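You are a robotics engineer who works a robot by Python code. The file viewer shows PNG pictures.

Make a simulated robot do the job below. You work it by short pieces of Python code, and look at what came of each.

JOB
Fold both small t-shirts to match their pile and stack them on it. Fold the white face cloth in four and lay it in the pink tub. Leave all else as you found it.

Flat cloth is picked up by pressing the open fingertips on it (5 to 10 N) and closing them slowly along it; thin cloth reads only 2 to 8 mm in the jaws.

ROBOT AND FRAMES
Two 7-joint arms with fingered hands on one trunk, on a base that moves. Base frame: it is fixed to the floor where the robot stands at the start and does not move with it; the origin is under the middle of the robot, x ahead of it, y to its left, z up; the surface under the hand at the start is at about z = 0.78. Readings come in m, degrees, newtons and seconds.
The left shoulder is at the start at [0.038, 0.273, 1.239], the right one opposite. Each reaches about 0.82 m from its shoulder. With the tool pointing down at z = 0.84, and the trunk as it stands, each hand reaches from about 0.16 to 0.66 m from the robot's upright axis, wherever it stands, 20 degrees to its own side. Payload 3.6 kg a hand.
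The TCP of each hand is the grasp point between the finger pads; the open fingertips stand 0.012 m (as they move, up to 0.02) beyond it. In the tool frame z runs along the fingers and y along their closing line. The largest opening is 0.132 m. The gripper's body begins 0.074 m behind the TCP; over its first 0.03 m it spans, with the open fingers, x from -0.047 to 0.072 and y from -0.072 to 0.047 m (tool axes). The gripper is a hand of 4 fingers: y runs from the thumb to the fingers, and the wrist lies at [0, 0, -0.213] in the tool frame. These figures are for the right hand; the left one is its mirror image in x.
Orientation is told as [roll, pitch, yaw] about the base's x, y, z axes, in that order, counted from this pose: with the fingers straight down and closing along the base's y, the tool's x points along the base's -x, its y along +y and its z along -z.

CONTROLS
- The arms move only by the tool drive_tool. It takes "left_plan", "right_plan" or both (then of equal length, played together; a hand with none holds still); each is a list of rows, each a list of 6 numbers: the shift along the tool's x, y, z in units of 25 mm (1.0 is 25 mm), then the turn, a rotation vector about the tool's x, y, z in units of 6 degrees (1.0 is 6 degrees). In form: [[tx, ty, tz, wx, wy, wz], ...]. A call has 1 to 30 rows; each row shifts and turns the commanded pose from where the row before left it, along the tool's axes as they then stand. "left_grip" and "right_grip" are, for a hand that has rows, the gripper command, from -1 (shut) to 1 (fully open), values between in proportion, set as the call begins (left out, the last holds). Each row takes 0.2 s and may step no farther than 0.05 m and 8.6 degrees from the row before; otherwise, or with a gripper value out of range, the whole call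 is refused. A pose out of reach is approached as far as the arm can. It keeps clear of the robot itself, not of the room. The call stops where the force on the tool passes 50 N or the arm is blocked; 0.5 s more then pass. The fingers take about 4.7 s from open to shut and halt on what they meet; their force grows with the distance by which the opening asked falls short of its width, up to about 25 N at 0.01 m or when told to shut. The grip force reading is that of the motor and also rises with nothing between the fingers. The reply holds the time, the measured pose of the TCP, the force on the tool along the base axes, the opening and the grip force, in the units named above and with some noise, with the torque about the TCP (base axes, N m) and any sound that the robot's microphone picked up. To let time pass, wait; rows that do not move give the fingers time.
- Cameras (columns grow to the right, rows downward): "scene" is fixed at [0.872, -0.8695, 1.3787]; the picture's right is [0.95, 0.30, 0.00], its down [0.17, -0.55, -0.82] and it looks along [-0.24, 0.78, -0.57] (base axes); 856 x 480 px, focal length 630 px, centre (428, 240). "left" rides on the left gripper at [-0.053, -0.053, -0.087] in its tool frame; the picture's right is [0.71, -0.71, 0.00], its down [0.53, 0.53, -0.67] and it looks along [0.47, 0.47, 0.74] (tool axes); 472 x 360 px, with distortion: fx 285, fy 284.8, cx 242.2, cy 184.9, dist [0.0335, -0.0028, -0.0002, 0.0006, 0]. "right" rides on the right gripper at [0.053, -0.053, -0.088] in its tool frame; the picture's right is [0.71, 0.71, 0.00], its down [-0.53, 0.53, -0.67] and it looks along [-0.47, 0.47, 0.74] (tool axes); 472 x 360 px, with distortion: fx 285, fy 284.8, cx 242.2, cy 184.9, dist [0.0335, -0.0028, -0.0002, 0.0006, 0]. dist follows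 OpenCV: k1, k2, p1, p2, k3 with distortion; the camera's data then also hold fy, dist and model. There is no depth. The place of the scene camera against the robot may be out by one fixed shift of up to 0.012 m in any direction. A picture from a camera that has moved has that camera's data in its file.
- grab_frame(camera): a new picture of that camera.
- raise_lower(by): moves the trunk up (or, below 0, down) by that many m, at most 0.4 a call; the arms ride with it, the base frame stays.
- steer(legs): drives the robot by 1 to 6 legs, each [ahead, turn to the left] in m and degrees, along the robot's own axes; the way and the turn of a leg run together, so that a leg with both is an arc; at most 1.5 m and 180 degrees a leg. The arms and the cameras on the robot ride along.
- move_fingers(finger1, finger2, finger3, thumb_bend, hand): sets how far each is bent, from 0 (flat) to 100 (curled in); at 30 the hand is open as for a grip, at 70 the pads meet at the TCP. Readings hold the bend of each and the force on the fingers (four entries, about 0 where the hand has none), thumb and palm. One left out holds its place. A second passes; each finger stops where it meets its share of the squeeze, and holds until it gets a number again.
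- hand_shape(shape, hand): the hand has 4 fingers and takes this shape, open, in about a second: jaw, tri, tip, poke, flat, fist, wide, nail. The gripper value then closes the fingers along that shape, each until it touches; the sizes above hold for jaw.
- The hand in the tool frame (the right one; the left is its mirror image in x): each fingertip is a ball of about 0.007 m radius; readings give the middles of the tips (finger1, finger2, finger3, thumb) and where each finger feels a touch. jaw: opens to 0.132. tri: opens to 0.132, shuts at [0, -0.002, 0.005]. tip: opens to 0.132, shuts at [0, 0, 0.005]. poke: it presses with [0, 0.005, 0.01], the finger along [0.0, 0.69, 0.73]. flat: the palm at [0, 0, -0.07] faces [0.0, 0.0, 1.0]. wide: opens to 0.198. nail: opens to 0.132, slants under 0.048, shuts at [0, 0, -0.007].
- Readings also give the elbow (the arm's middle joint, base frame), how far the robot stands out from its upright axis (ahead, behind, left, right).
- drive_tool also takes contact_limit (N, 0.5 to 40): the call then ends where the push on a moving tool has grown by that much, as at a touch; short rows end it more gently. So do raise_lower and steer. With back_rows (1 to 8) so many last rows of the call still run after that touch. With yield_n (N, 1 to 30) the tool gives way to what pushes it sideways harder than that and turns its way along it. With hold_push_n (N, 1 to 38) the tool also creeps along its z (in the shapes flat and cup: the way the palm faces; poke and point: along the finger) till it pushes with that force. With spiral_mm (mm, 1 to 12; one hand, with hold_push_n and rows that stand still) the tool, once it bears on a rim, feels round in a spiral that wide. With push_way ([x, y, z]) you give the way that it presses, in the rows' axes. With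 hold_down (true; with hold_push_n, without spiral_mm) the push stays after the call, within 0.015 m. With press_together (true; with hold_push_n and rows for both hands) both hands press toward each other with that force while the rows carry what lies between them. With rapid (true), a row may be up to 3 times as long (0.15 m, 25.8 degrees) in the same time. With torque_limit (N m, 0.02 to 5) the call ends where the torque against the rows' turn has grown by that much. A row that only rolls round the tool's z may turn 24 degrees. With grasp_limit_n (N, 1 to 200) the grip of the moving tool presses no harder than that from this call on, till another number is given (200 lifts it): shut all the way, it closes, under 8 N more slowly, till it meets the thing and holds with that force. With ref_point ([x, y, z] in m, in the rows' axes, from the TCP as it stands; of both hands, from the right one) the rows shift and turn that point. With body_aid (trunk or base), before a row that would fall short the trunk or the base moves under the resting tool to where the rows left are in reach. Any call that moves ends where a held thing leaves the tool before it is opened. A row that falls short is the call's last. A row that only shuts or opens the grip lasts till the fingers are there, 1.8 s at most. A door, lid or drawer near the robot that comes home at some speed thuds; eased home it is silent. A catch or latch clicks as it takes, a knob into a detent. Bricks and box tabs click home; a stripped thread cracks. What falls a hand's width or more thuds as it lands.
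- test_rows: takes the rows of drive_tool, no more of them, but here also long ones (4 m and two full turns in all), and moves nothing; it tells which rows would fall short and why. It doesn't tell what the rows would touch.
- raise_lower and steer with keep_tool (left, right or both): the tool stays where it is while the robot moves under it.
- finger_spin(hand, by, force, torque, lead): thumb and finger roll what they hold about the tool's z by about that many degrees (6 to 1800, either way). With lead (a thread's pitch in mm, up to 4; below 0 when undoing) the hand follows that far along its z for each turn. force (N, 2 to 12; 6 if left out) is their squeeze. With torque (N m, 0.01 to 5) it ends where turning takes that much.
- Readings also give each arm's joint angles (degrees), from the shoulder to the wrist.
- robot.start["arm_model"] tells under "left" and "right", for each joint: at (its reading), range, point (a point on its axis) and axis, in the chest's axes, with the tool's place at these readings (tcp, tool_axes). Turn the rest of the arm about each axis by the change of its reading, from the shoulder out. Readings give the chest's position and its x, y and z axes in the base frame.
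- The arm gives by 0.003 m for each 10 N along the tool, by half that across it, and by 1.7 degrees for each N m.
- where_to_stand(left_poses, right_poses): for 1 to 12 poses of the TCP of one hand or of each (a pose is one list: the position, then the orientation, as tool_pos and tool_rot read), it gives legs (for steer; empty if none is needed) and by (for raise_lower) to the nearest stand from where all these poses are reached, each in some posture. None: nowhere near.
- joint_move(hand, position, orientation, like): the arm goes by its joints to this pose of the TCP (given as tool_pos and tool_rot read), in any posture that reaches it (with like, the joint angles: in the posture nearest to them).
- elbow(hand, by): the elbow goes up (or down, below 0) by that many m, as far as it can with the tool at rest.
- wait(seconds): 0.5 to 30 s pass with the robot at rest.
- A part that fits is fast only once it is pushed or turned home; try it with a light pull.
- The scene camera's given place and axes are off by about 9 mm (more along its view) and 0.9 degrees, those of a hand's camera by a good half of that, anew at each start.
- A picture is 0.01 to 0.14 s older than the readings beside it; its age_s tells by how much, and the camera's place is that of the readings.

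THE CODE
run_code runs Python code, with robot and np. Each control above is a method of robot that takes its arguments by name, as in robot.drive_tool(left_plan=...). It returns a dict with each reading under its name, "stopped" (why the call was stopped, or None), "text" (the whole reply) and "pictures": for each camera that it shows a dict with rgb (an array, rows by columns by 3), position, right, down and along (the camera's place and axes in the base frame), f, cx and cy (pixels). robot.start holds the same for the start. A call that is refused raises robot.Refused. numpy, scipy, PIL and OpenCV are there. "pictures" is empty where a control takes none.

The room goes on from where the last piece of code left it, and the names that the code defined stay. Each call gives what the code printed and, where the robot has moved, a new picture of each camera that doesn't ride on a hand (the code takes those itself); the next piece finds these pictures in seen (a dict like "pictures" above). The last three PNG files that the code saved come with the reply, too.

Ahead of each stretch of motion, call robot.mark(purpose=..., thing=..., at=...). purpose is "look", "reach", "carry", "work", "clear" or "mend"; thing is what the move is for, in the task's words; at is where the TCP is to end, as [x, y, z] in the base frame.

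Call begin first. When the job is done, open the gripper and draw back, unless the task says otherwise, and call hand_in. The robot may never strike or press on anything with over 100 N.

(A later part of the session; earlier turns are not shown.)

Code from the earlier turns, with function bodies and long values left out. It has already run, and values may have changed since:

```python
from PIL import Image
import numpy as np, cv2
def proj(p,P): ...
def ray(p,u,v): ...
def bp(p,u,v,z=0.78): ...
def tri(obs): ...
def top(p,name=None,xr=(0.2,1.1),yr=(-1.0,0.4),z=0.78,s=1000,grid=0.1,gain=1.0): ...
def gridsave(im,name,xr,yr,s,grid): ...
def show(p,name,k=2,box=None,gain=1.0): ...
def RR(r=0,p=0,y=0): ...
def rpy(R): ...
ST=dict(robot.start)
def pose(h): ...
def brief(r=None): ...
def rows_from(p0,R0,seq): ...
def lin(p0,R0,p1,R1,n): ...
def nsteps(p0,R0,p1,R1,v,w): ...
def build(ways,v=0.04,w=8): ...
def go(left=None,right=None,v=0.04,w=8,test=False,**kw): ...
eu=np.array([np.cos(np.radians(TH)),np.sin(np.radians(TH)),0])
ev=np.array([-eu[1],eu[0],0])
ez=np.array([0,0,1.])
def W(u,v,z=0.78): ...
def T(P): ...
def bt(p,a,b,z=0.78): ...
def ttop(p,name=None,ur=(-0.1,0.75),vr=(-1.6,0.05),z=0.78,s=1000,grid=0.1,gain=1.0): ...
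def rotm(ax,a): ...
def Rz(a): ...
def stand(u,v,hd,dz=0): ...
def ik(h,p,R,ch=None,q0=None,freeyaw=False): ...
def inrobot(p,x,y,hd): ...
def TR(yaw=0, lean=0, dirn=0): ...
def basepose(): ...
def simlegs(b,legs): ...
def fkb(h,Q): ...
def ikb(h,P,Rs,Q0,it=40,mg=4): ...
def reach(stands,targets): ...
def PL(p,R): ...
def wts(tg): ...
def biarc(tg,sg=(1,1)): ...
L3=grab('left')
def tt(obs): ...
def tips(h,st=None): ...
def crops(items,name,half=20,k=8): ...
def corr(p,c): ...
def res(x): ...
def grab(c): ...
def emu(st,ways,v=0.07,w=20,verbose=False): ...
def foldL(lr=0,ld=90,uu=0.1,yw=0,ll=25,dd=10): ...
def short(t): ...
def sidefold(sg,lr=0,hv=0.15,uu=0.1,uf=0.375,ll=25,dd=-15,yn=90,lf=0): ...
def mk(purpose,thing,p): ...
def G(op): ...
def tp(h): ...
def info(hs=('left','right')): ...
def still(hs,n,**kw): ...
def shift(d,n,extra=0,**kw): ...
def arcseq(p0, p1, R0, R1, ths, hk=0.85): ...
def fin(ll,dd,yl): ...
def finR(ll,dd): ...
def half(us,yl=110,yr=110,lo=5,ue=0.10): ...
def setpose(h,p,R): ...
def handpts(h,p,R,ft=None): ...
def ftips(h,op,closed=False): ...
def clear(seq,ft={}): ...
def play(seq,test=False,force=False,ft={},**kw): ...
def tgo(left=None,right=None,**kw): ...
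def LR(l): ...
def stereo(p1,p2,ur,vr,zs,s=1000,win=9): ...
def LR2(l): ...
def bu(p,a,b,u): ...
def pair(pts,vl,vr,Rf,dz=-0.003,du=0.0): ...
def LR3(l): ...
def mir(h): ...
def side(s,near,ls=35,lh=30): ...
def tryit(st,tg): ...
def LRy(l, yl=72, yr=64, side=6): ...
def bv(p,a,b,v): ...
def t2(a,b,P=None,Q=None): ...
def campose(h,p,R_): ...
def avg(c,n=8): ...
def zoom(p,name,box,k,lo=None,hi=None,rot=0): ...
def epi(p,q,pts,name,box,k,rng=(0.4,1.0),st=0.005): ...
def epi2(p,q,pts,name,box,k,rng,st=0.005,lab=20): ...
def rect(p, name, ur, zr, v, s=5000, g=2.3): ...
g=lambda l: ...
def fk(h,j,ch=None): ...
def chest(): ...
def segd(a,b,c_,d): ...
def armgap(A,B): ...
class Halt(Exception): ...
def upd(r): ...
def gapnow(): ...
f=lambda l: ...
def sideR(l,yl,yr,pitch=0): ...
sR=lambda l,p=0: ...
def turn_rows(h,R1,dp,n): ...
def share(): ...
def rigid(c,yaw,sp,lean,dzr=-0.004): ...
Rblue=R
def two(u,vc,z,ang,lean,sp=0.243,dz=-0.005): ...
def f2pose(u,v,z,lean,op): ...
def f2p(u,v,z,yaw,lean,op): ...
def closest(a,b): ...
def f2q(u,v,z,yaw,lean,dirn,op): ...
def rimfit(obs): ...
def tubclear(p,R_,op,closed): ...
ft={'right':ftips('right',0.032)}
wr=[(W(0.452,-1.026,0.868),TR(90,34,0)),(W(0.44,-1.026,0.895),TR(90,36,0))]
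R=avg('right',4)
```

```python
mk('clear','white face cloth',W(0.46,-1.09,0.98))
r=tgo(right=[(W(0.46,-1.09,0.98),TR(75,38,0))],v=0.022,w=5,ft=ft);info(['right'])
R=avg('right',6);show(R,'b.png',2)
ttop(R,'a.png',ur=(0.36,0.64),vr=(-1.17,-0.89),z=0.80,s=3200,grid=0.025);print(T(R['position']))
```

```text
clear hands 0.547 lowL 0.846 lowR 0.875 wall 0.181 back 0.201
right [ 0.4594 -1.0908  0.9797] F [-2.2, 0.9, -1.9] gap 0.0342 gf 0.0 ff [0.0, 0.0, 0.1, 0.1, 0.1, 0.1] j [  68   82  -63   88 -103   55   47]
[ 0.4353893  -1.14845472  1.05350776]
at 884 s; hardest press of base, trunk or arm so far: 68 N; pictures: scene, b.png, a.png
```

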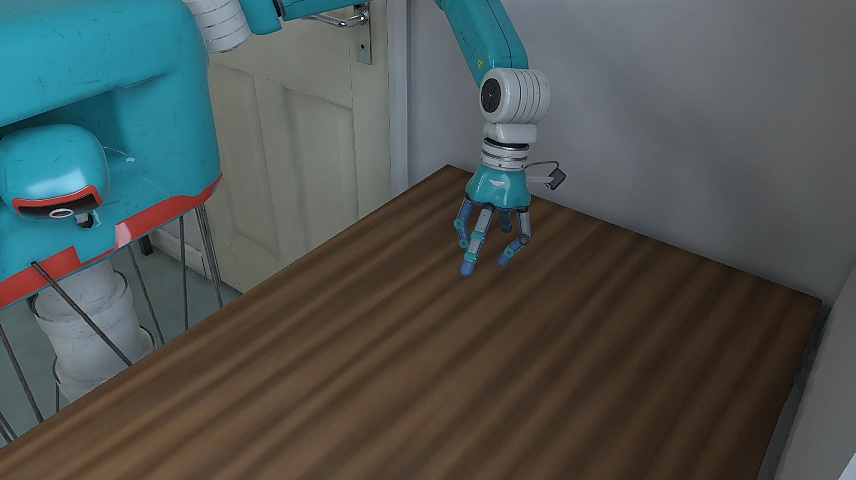

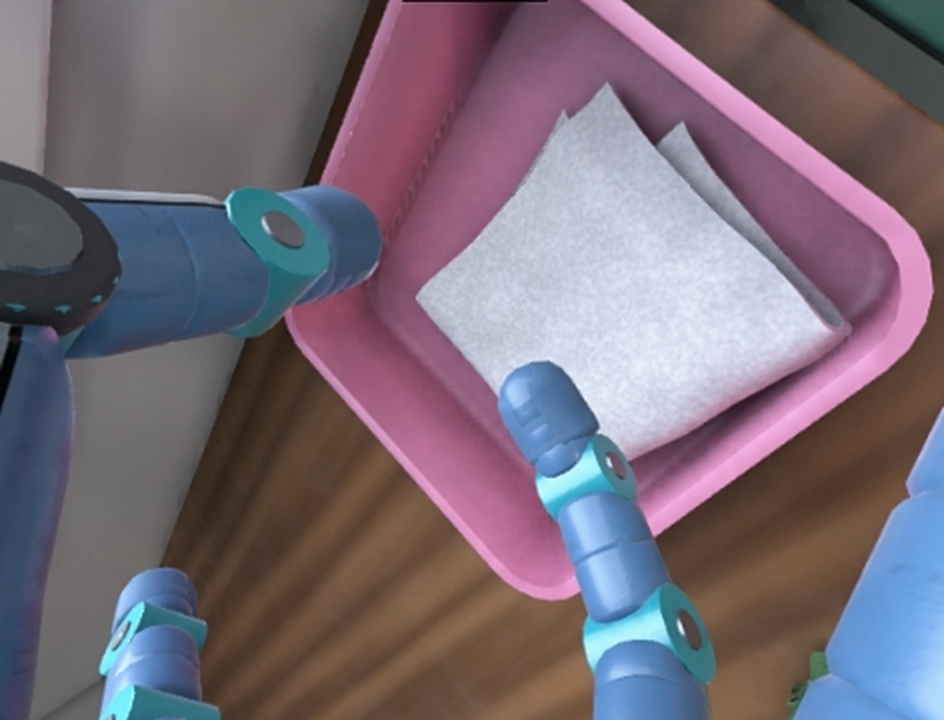

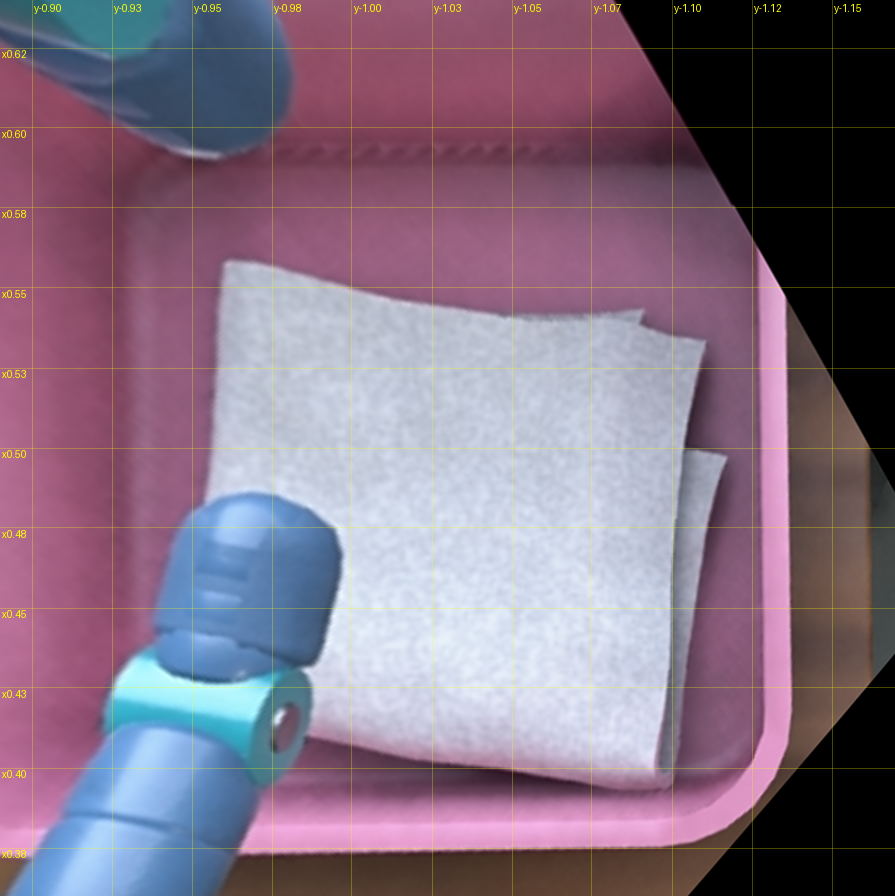

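```python
Rt2=R
print('top',bt(R,608/2,83/2,0.79),bt(R,608/2,83/2,0.80),'inner',bt(R,565/2,110/2,0.788),'bottom',bt(R,684/2,122/2,0.787),'left far',bt(R,417/2,296/2,0.795))
for hd in (18,22,26,30):
    st=(-0.176,-0.653-0.001*(hd-3.5),hd,-0.096)
    print(hd,short(emu(st,{'right':[(W(0.508,-1.107,0.90),TR(98)),(W(0.508,-1.107,0.795),TR(98)),(W(0.525,-1.105,0.795),TR(98))]})))
print(tubclear(W(0.508,-1.107,0.797),TR(98),0.03,False),tubclear(W(0.518,-1.105,0.797),TR(98),0.012,False),tubclear(W(0.518,-1.105,0.797),TR(98),0.012,True))
for l,d in [(3,-82),(3,98),(5,98)]: print(l,d,tubclear(W(0.508,-1.107,0.797),TR(98,l,d),0.03,False))
ttop(Rblue,'a.png',ur=(0.1,0.7),vr=(-1.45,-1.05),z=0.76,s=1400,grid=0.05)
ttop(Rt2,'b.png',ur=(0.1,0.7),vr=(-1.45,-1.05),z=0.76,s=1400,grid=0.05)
print(ST['right_finger bends'] if 'right_finger bends' in ST else [k for k in ST if 'right' in k])
```

```text
top [ 0.5361 -1.1088  0.79  ] [ 0.5323 -1.1103  0.8   ] inner [ 0.5472 -1.0886  0.788 ] bottom [ 0.4993 -1.1155  0.787 ] left far [ 0.5598 -0.9584  0.795 ]
18 (6 rows) right : row 6 (row 6: the arm is stretched; short by 0.009 m and 0.0 degrees 
22 (7 rows) every row is in reach
26 (8 rows) every row is in reach
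30 (8 rows) every row is in reach
(np.float64(0.0066), 1) (np.float64(0.0053), 1) (np.float64(0.0035), 2)
3 -82 (np.float64(0.0063), 2)
3 98 (np.float64(0.0073), 1)
5 98 (np.float64(0.0057), 11)
['right_tool_pos', 'right_tool_rot', 'right_contact_force', 'right_wrist_torque', 'right_finger_gap', 'right_grip_force', 'right_shape', 'right_bend', 'right_finger forces', 'right_fingertips', 'right_joint angles', 'right_elbow', "right joints allow a turn about the tool's z of", 'right_mean force', 'stopped in row 3 (right hand)', 'right_still pressing with', 'right_touch', 'stopped in row 4 (right hand)', 'stopped in row 7 (right hand)']
at 884 s; hardest press of base, trunk or arm so far: 68 N; pictures: scene, a.png, b.png
```

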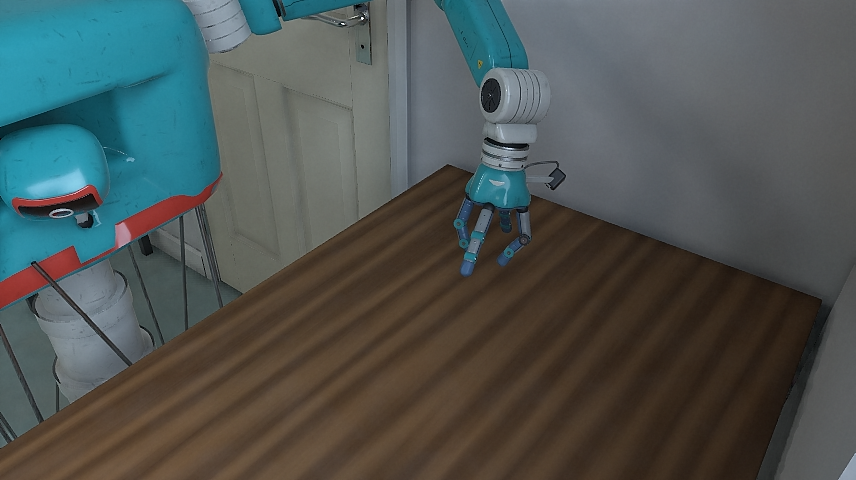

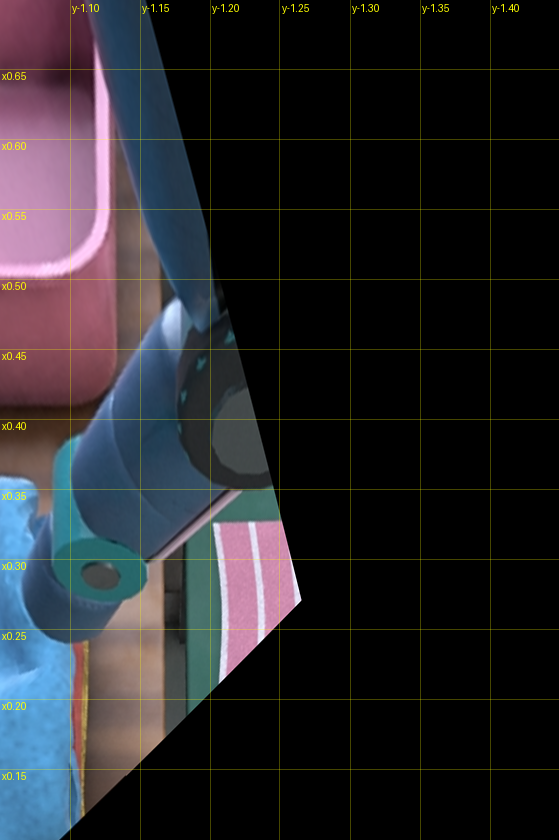

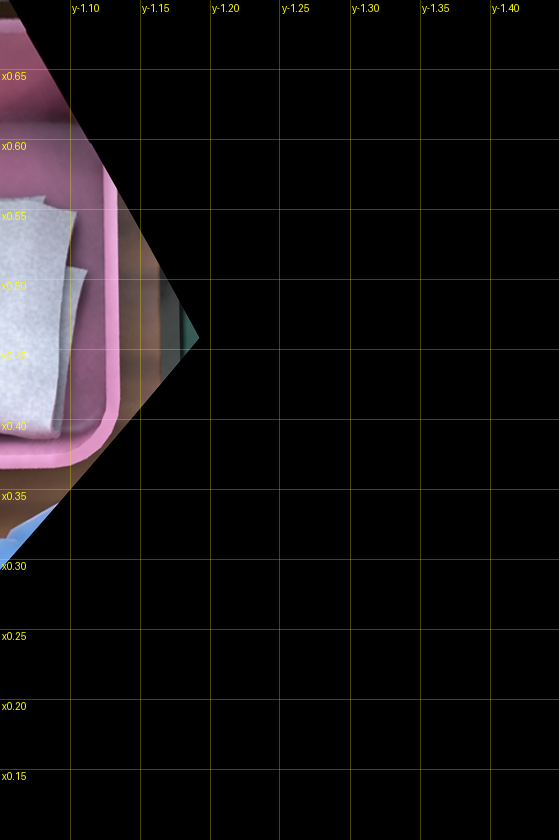

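```python
cands=[]
def walk(n,x,d=0):
    if isinstance(x,dict) and 'rgb' in x and 'position' in x:
        try:
            q=proj(x,W(0.52,-1.23,0.78));H_,W_=x['rgb'].shape[:2]
            if 5<q[0]<W_-5 and 5<q[1]<H_-5 and (W(0.52,-1.23,0.78)-x['position'])@np.array(x['along'])>0: cands.append((n,x,q))
        except Exception as e: pass
    elif isinstance(x,dict) and d<3:
        for k,y in x.items(): walk(n+'.'+str(k),y,d+1)
    elif isinstance(x,(list,tuple)) and d<2 and len(x)<30:
        for k,y in enumerate(x): walk(n+'.'+str(k),y,d+1)
for n,x in list(globals().items()):
    if not n.startswith('__') and n!='cands': walk(n,x)
print([(n,q.round(),T(x['position']).round(2)) for n,x,q in cands])
ims=[]
for n,x,q in cands[:6]:
    im=np.clip(x['rgb'],0,255).astype(np.uint8).copy();cv2.circle(im,(int(q[0]),int(q[1])),5,(255,255,0),1);ims.append(cv2.resize(im,(472,360)))
if ims:
    while len(ims)%3: ims.append(np.zeros_like(ims[0]))
    Image.fromarray(np.vstack([np.hstack(ims[i:i+3]) for i in range(0,len(ims),3)])).save('a.png')
```

```text
[('L2', array([228., 301.]), array([-0.02, -0.39,  1.26])), ('l1', array([415., 328.]), array([-0.08, -0.16,  1.21])), ('L3', array([213., 246.]), array([ 0.23, -0.62,  1.26])), ('cams.L2.0', array([228., 301.]), array([-0.02, -0.39,  1.26])), ('cams.L3.0', array([213., 246.]), array([ 0.23, -0.62,  1.26])), ('L4', array([111., 247.]), array([ 0.26, -0.51,  1.26])), ('Ra0', array([273., 228.]), array([ 0.23, -0.64,  1.35]))]
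at 884 s; hardest press of base, trunk or arm so far: 68 N; pictures: a.png
```

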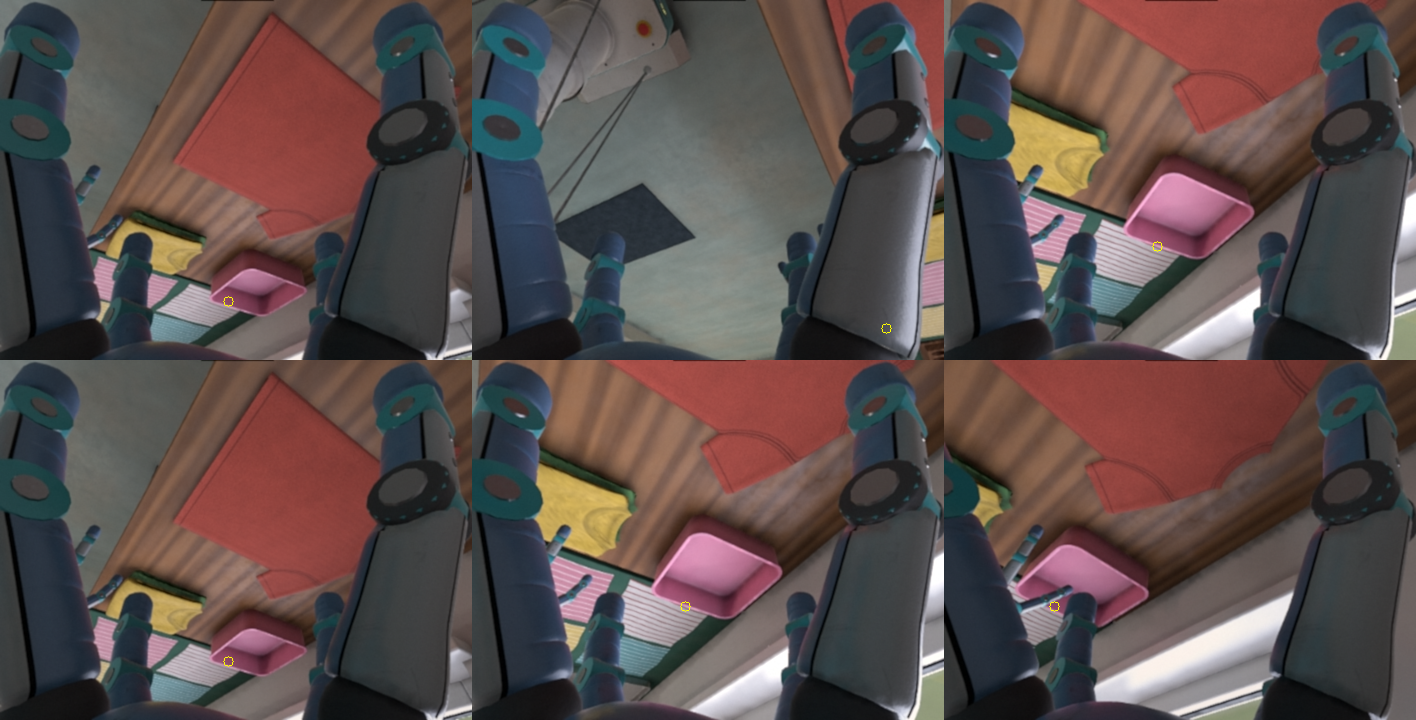

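```python
zoom(L3,'a.png',(90,180,230,300),7)
print(tt([(Rblue,104/2,178/2),(L3,142,213)]))
```

```text
(array([ 0.304, -1.199,  0.785]), [[np.float64(2.4), np.float64(-1.3)], [np.float64(0.4), np.float64(1.0)]])
at 884 s; hardest press of base, trunk or arm so far: 68 N; pictures: a.png
```

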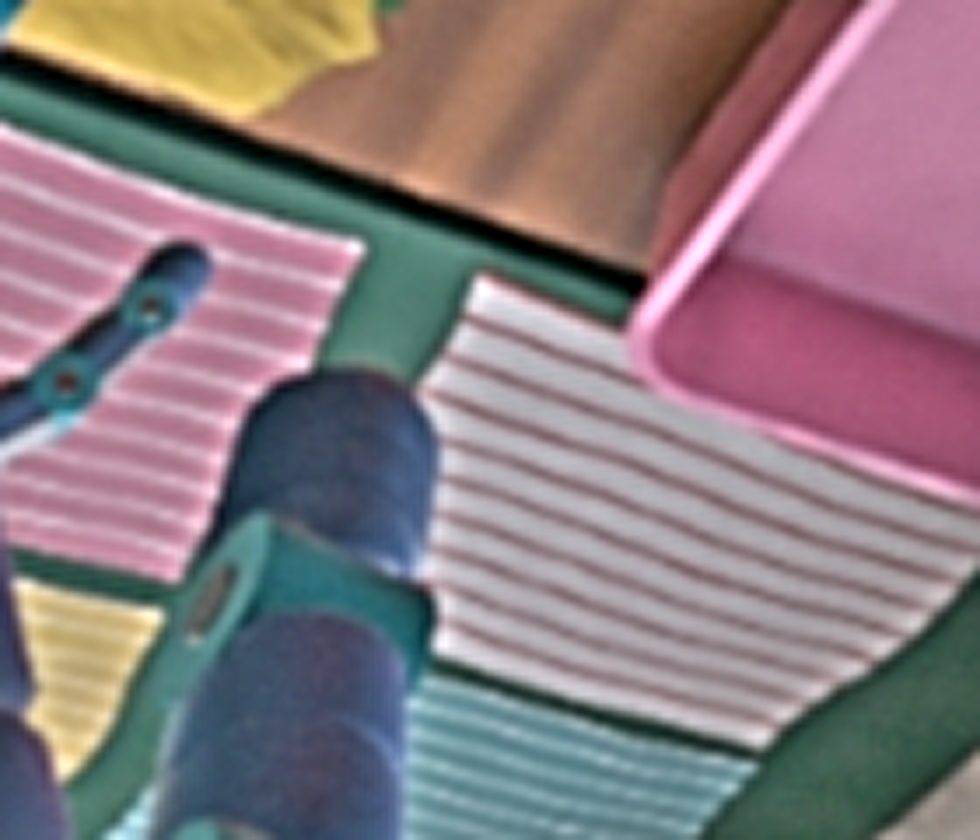

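```python
mk('clear','white face cloth',W(0.17,-0.47,0.96))
r=tgo(left=[(W(0.24,-0.40,0.93),TR(95,5,-80)),(W(0.17,-0.48,0.96),TR(80))],v=0.035,w=6,left_grip=1.0);print(T(ST['left_elbow']))
mk('mend','white face cloth',W(0.51,-1.107,0.80))
r=upd(robot.steer(legs=[[0,22]],keep_tool='right'));print(basepose(),T(ST['left_elbow']),gapnow());info()
ft={'right':ftips('right',0.03)}
r=tgo(right=[(W(0.495,-1.10,0.93),TR(90,14,0)),(W(0.508,-1.106,0.868),TR(98))],v=0.02,w=6,ft=ft,right_grip=G(0.03));info(['right'])
R=avg('right',6);show(R,'b.png',2)
ttop(R,'a.png',ur=(0.42,0.60),vr=(-1.19,-1.01),z=0.788,s=5000,grid=0.01);print(T(R['position']))
```

```text
clear hands 0.496 lowL 0.852 lowR 0.954 wall 0.193 back 0.201
[ 0.08786654 -0.22220866  1.279     ]
[-0.17669537 -0.67385384 25.8       ] [-0.10482653 -0.16050623  1.2761    ] 0.549
left [ 0.0773 -0.362   0.9603] F [0.3, 0.9, 0.4] gap 0.1315 gf 0.0 ff [0.0, 0.0, 0.0, 0.0, 0.0, 0.1] j [ 114   60 -101  125  -72   68   66]
right [ 0.4577 -1.0904  0.9794] F [-2.3, -0.7, -1.6] gap 0.0342 gf 0.1 ff [0.0, 0.0, 0.0, 0.1, 0.0, 0.0] j [ 52 125 -72 112 -94  32  57]
clear hands 0.627 lowL 0.948 lowR 0.856 wall 0.264 back 0.092
right [ 0.5076 -1.1059  0.8687] F [0.2, -0.7, 0.0] gap 0.0301 gf 0.0 ff [0.0, 0.0, 0.0, 0.0, 0.0, 0.1] j [ 57  87 -69  56 -76  78  -1]
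[ 0.55370792 -1.1488427   0.94156786]
at 893 s; hardest press of base, trunk or arm so far: 68 N; pictures: scene, b.png, a.png
```

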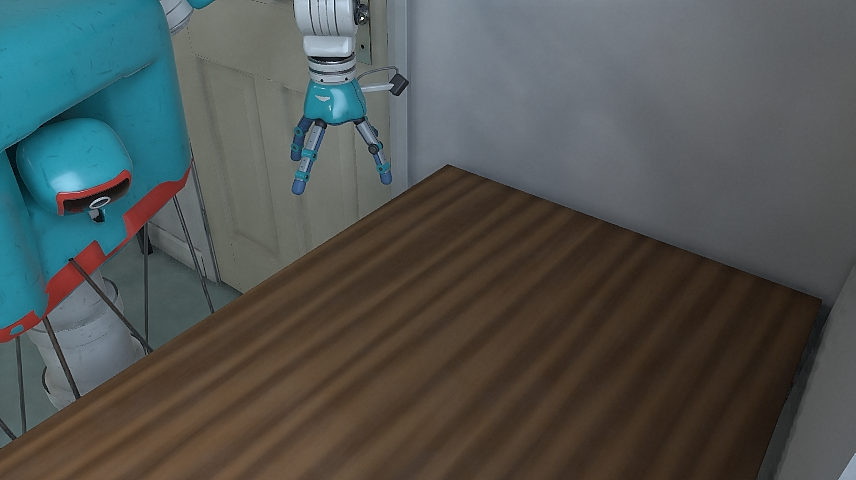

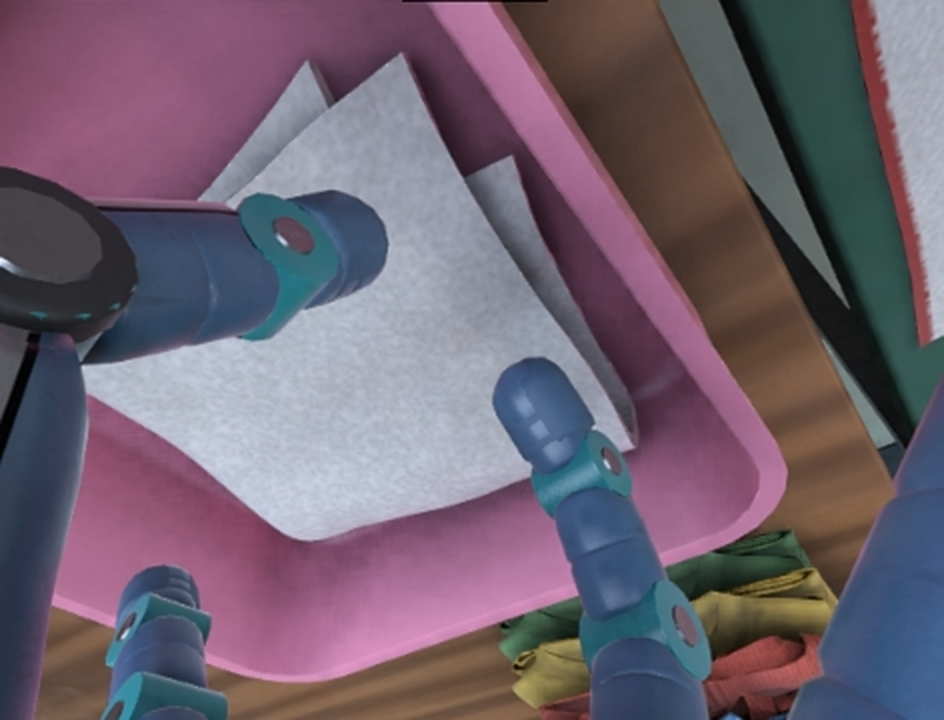

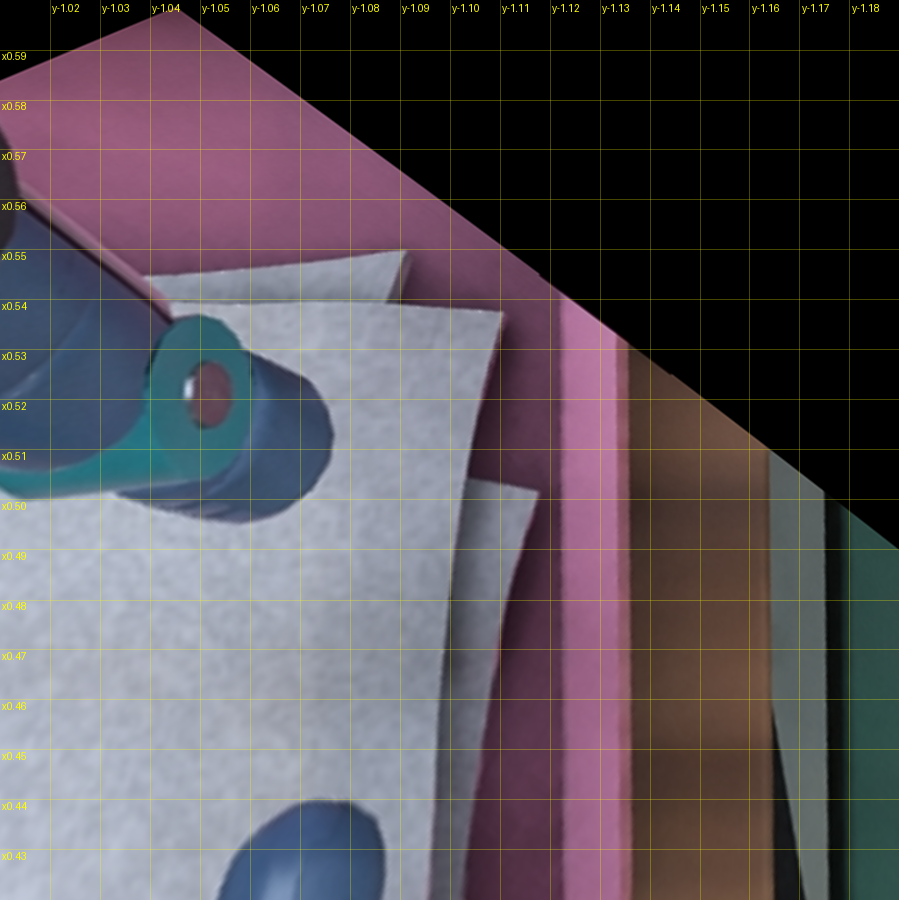

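```python
Rt3=R
print('top',tt([(Rt3,402/2,53/2),(Rt2,608/2,83/2)]))
print('bottom',tt([(Rt3,513/2,156/2),(Rt2,684/2,122/2)]))
print('inner',tt([(Rt3,308/2,62/2),(Rt2,565/2,110/2)]))
print('fold',tt([(Rt3,636/2,445/2),(Rt2,849/2,328/2)]))
for z in (0.79,0.80,0.805): print(z,'top edge',bt(Rt3,467/2,178/2,z),bt(Rt3,490/2,222/2,z))
print('rim inner',bt(Rt3,500/2,110/2,0.847),'outer',bt(Rt3,540/2,85/2,0.847),'near outer',bt(Rt3,480/2,628/2,0.847))
print(ST['right_fingertips'],ST['right_bend'])
```

```text
top (array([ 0.537, -1.109,  0.786]), [[np.float64(-1.8), np.float64(1.1)], [np.float64(0.9), np.float64(-0.9)]])
bottom (array([ 0.5  , -1.116,  0.784]), [[np.float64(-1.4), np.float64(0.9)], [np.float64(0.9), np.float64(-0.8)]])
inner (array([ 0.549, -1.088,  0.782]), [[np.float64(-1.3), np.float64(0.6)], [np.float64(0.7), np.float64(-0.5)]])
fold (array([ 0.397, -1.099,  0.808]), [[np.float64(2.4), np.float64(-1.0)], [np.float64(-2.5), np.float64(1.4)]])
0.79 top edge [ 0.5043 -1.1046  0.79  ] [ 0.49   -1.1018  0.79  ]
0.8 top edge [ 0.5076 -1.1075  0.8   ] [ 0.4942 -1.1049  0.8   ]
0.805 top edge [ 0.5092 -1.109   0.805 ] [ 0.4963 -1.1065  0.805 ]
rim inner [ 0.5284 -1.1322  0.847 ] outer [ 0.5276 -1.1392  0.847 ] near outer [ 0.3829 -1.0169  0.847 ]
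[[0.0954, -0.0008, -0.0094], [0.0006, 0.0223, 0.0053], [-0.0964, -0.0004, -0.0081], [0.0001, -0.0221, 0.0067]] [5.0, 61.0, 5.0, 61.0]
at 893 s; hardest press of base, trunk or arm so far: 68 N; pictures: none, as the robot has not moved
```

```python
def tipsPose(f2,th,z):
    d=np.array(th)-np.array(f2);m=(np.array(th)+np.array(f2))/2
    return (W(m[0],m[1],z),TR(90+np.degrees(np.arctan2(d[1],d[0])))),np.linalg.norm(d)-0.014
a,op=tipsPose((0.487,-1.110),(0.532,-1.104),0.809);print(op,tubclear(*a,op,False))
r=tgo(right=[a],v=0.012,ft=ft,contact_limit=4);info(['right'])
R=avg('right',6);show(R,'b.png',2)
ttop(R,'a.png',ur=(0.45,0.57),vr=(-1.16,-1.04),z=0.788,s=7000,grid=0.01)
p_,R_=pose('right');print([T(p_+R_@np.array(t)).round(4) for t in ST['right_fingertips']])
```

```text
0.031398237851264714 (np.float64(0.0099), 13)
clear hands 0.677 lowL 0.948 lowR 0.797 wall 0.264 back 0.091
right [ 0.5092 -1.1078  0.8078] F [0.1, -0.4, 0.1] gap 0.0301 gf 0.1 ff [0.0, 0.1, 0.0, 0.1, 0.0, 0.0] j [ 52  82 -69  52 -76  72  -2]
[array([ 0.5223, -1.2023,  0.8174]), array([ 0.4871, -1.1113,  0.8025]), array([ 0.4972, -1.0121,  0.8157]), array([ 0.5311, -1.1051,  0.8011])]
at 896 s; hardest press of base, trunk or arm so far: 68 N; pictures: scene, b.png, a.png
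```

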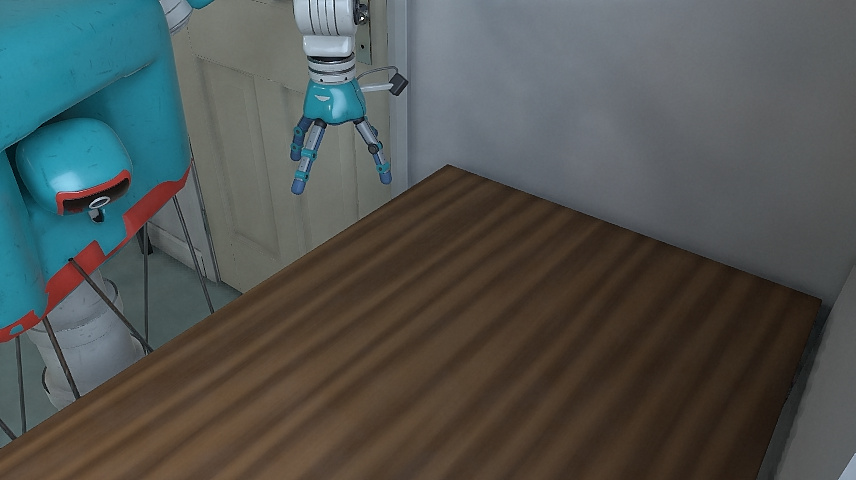

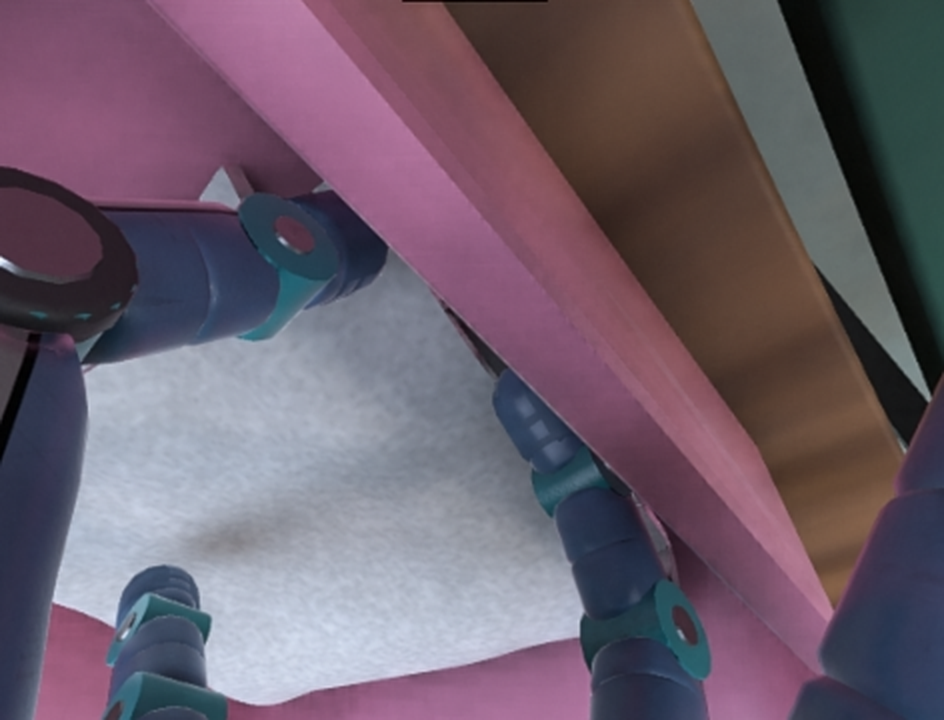

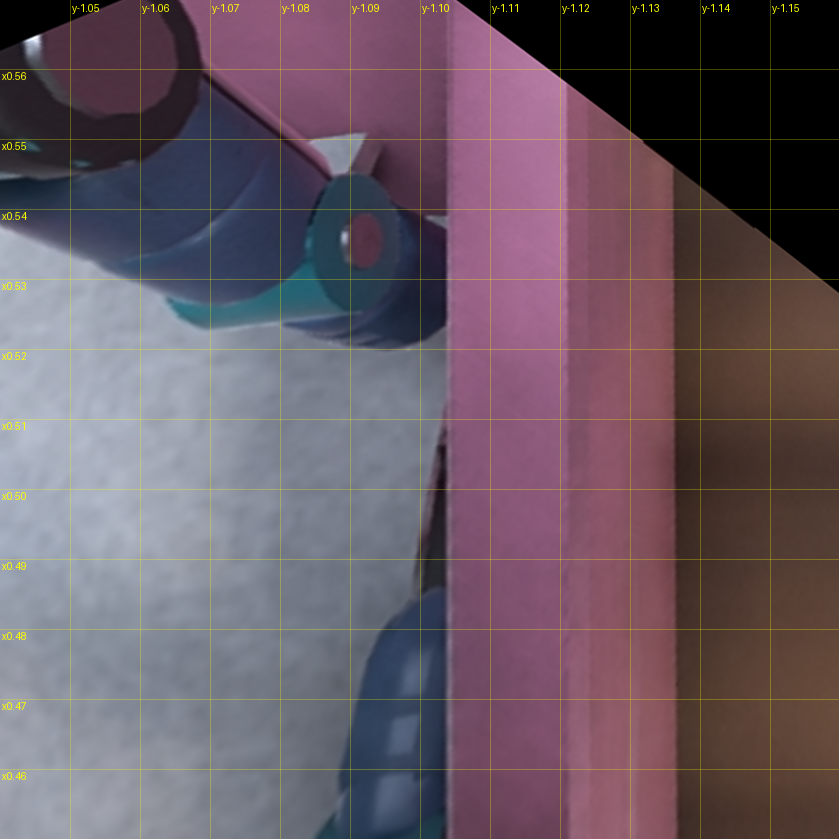

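```python
a,op=tipsPose((0.4875,-1.1098),(0.5315,-1.104),0.800)
r=tgo(right=[a],v=0.005,ft=ft)
r=still(['right'],8,hold_push_n=3.5);info(['right']);print(ST.get('right_touch'))
p_,R_=pose('right');print([T(p_+R_@np.array(t)).round(4) for t in ST['right_fingertips']])
print('tq',(np.array(ST['right_wrist_torque'])@eu).round(3),(np.array(ST['right_wrist_torque'])@ev).round(3))
R=avg('right',4);show(R,'b.png',2)
```

```text
clear hands 0.690 lowL 0.948 lowR 0.788 wall 0.264 back 0.091
right [ 0.5093 -1.1065  0.7962] F [0.1, -0.2, 2.9] gap 0.0314 gf 0.0 ff [0.0, 0.0, 0.0, 0.0, 0.0, 0.0] j [ 51  80 -70  50 -75  71  -3]
[None, None, None, [0.0027, -0.0285, 0.0129]]
[array([ 0.5224, -1.201 ,  0.8056]), array([ 0.4887, -1.1093,  0.7913]), array([ 0.4973, -1.0108,  0.8043]), array([ 0.5313, -1.1036,  0.7911])]
tq 0.067 0.078
at 898 s; hardest press of base, trunk or arm so far: 68 N; pictures: scene, b.png
```

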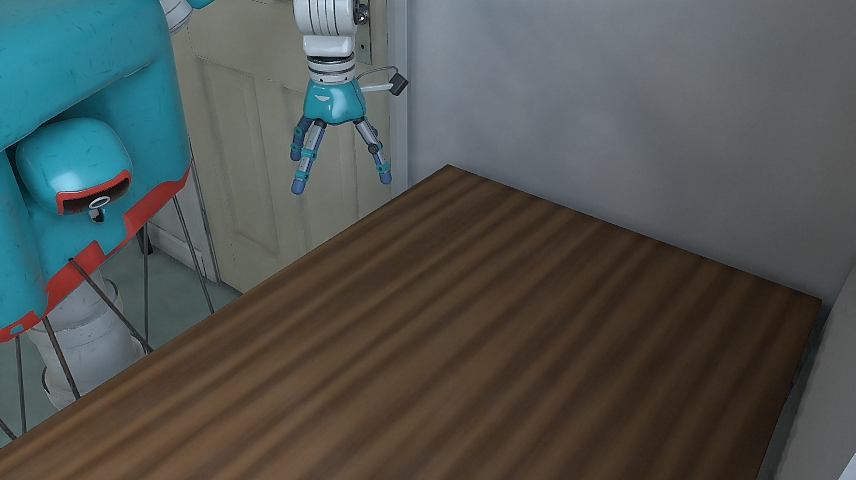

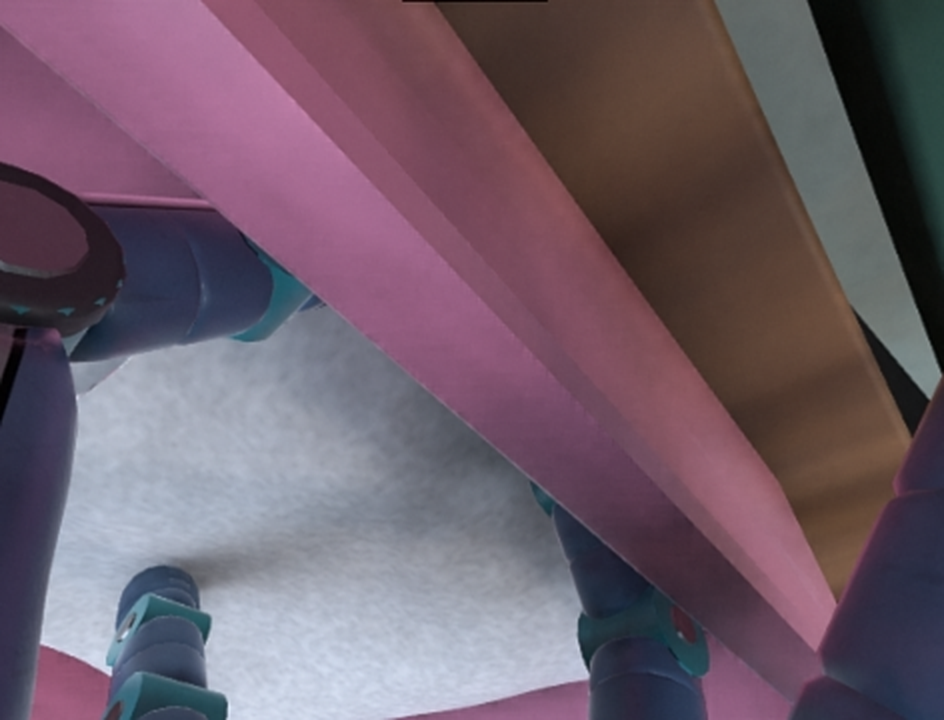

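```python
r=upd(robot.drive_tool(right_plan=turn_rows('right',TR(97.5,2,8),-0.0007*ez,2)+[[0]*6]*3,hold_push_n=5));info(['right']);print(ST.get('right_touch'))
p_,R_=pose('right');print([T(p_+R_@np.array(t)).round(4) for t in ST['right_fingertips']])
print('tq',(np.array(ST['right_wrist_torque'])@eu).round(3),(np.array(ST['right_wrist_torque'])@ev).round(3))
print(r['text'][-900:])
```

```text
right [ 0.5094 -1.1063  0.7964] F [-0.6, -0.6, 5.8] gap 0.0294 gf 0.0 ff [0.0, 0.0, 0.1, 0.0, 0.0, 0.1] j [ 50  82 -69  54 -75  68  -2]
[None, None, None, [0.0027, -0.0285, 0.0129]]
[array([ 0.5228, -1.2008,  0.8057]), array([ 0.489 , -1.1093,  0.7908]), array([ 0.496 , -1.0122,  0.8044]), array([ 0.5303, -1.1028,  0.7916])]
tq 0.093 0.152
 -0.1, 77.4]
right_contact_force: [-0.6, -0.6, 5.8]
right_mean force: [-0.53, -0.45, 5.26]
right_wrist_torque: [0.14, 0.11, 0.0]
right_finger_gap: 0.0294
right_grip_force: 0.0
right_shape: tip
right_bend: [5.0, 61.0, 5.0, 61.0]
right_finger forces: [0.0, 0.0, 0.1, 0.0, 0.0, 0.1]
right_fingertips: [[0.0954, -0.0008, -0.0094], [0.0002, 0.0208, 0.0049], [-0.0951, 0.0002, -0.0078], [-0.0007, -0.021, 0.0055]]
right_joint angles: [49.7, 81.8, -69.0, 53.5, -75.1, 68.0, -2.0]
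right_elbow: [0.4051, -0.911, 1.1022]
right joints allow a turn about the tool's z of: [170.0, -170.0]
trunk travel left (down, up): [-0.388, 0.287]
robot x, y, heading: [0.1775, -0.363, 5.4]
stands out: [0.48, 0.26, 0.5, 0.79]
chest position: [0.1913, -0.361, 1.1113]
chest axes: [[0.9948, 0.0918, -0.0434], [-0.0919, 0.9958, -0.0004], [0.0432, 0.0044, 0.9991]]
hardest press of base, trunk or arm so far: 68 N
stops so far: 3
at 900 s; hardest press of base, trunk or arm so far: 68 N; pictures: scene
```

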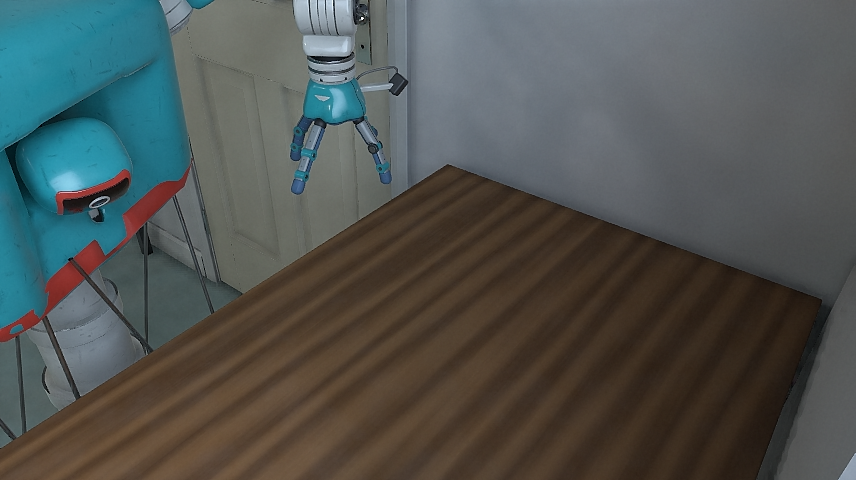

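```python
r=upd(robot.drive_tool(right_plan=turn_rows('right',TR(97.5,1.3,188),0*ez,2)+[[0]*6]*3,hold_push_n=5));info(['right'])
p_,R_=pose('right');print([T(p_+R_@np.array(t)).round(4) for t in ST['right_fingertips']])
print('tq',(np.array(ST['right_wrist_torque'])@eu).round(3),(np.array(ST['right_wrist_torque'])@ev).round(3),ST['right_mean force'])
```

```text
right [ 0.5102 -1.1062  0.7961] F [0.6, -0.6, 3.0] gap 0.032 gf 0.2 ff [0.1, 0.0, 0.0, 0.1, 0.0, 0.1] j [ 52  79 -70  48 -76  73  -4]
[array([ 0.524 , -1.2006,  0.8058]), array([ 0.4885, -1.1101,  0.791 ]), array([ 0.498 , -1.0113,  0.8064]), array([ 0.5301, -1.1031,  0.7912])]
tq 0.097 0.025 [0.62, -0.44, 4.13]
at 901 s; hardest press of base, trunk or arm so far: 68 N; pictures: scene
```

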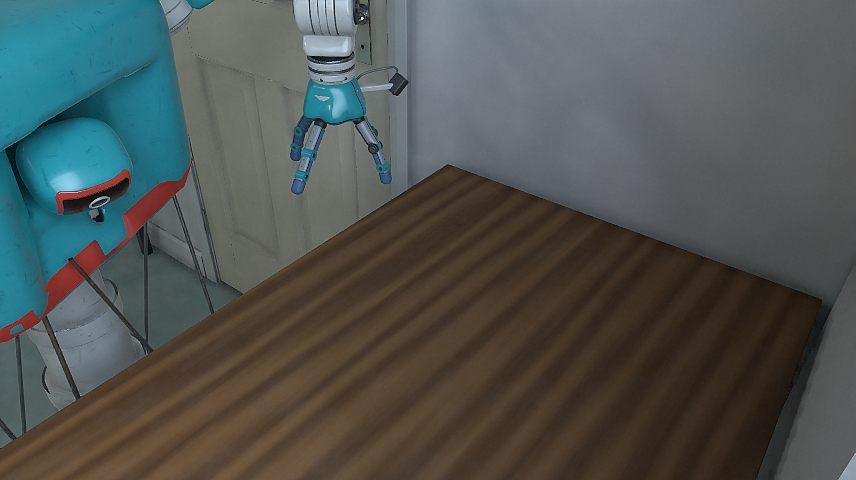

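```python
p_,R_=pose('right');tgt=W(0.5208,-1.1062,p_[2])
print(tubclear(tgt,TR(104,1.0,194),0.009,False))
r=upd(robot.drive_tool(right_plan=turn_rows('right',TR(104,1.0,194),tgt-p_,4)+[[0]*6]*3,hold_push_n=4.5,right_grip=G(0.009)));info(['right'])
p_,R_=pose('right');print([T(p_+R_@np.array(t)).round(4) for t in ST['right_fingertips']])
R=avg('right',3);show(R,'b.png',2)
```

```text
(np.float64(0.0046), 1)
right [ 0.52   -1.1063  0.7936] F [-0.2, 0.4, 5.7] gap 0.0125 gf 11.2 ff [0.1, 0.0, 0.0, 0.0, 0.0, 0.1] j [ 53  76 -69  42 -76  73 -14]
[array([ 0.5399, -1.1836,  0.79  ]), array([ 0.5139, -1.1078,  0.7921]), array([ 0.4984, -1.0193,  0.7981]), array([ 0.5281, -1.1036,  0.7902])]
at 904 s; hardest press of base, trunk or arm so far: 68 N; pictures: scene, b.png
```

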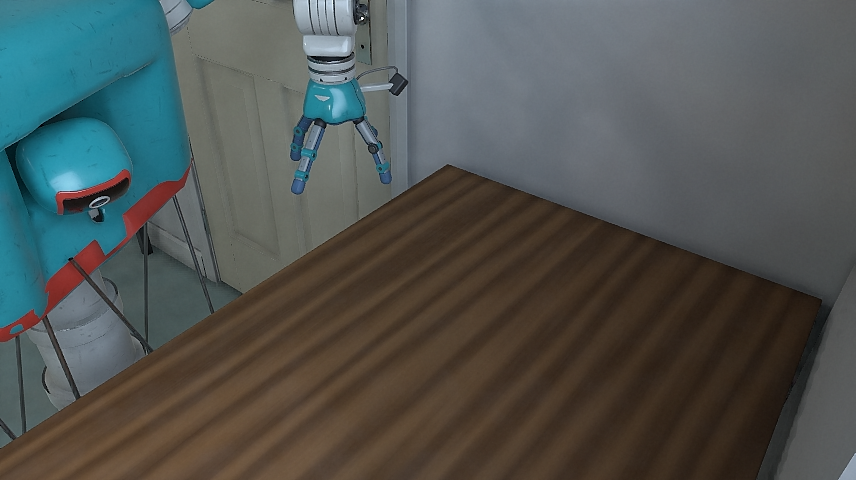

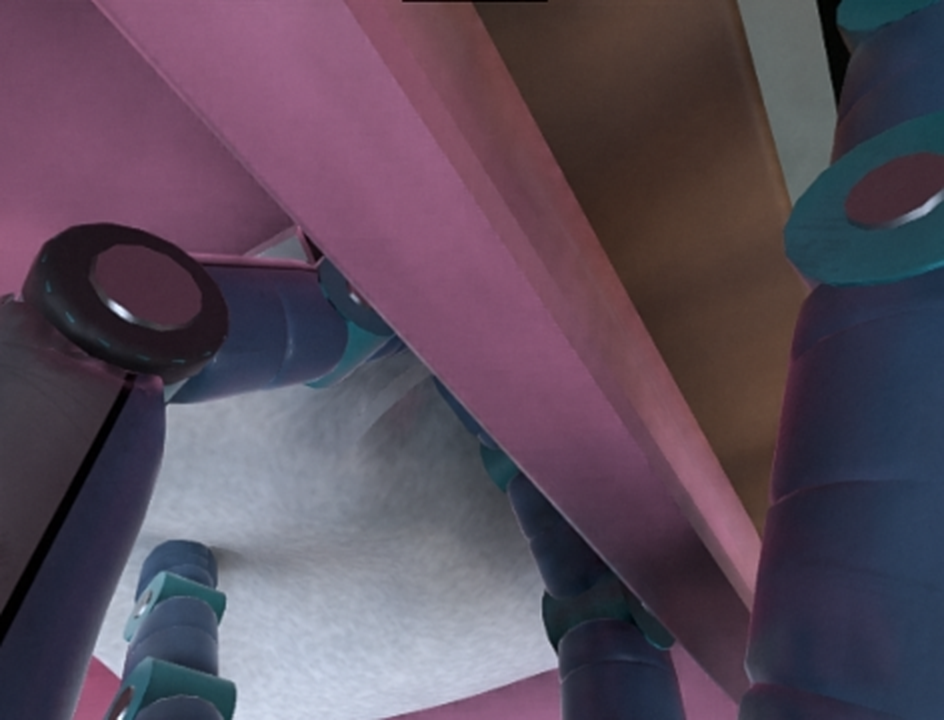

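```python
r=shift({'right':0.006*ez},1,extra=1)
r=still(['right'],3,right_grip=G(0.022))
ft={'right':ftips('right',0.022)}
mk('clear','white face cloth',W(0.50,-1.10,0.89))
r=tgo(right=[(W(0.519,-1.106,0.85),TR(102)),(W(0.508,-1.10,0.885),TR(96,4,0))],v=0.014,ft=ft);info(['right'])
R=avg('right',6);show(R,'b.png',2)
ttop(R,'a.png',ur=(0.37,0.61),vr=(-1.17,-0.93),z=0.788,s=3800,grid=0.02)
```

```text
clear hands 0.671 lowL 0.948 lowR 0.789 wall 0.264 back 0.073
right [ 0.508  -1.0997  0.8845] F [-0.1, -0.5, -0.3] gap 0.023 gf 0.1 ff [0.0, 0.0, 0.1, 0.0, 0.1, 0.1] j [ 56  91 -67  64 -77  75   5]
at 908 s; hardest press of base, trunk or arm so far: 68 N; pictures: scene, b.png, a.png
```

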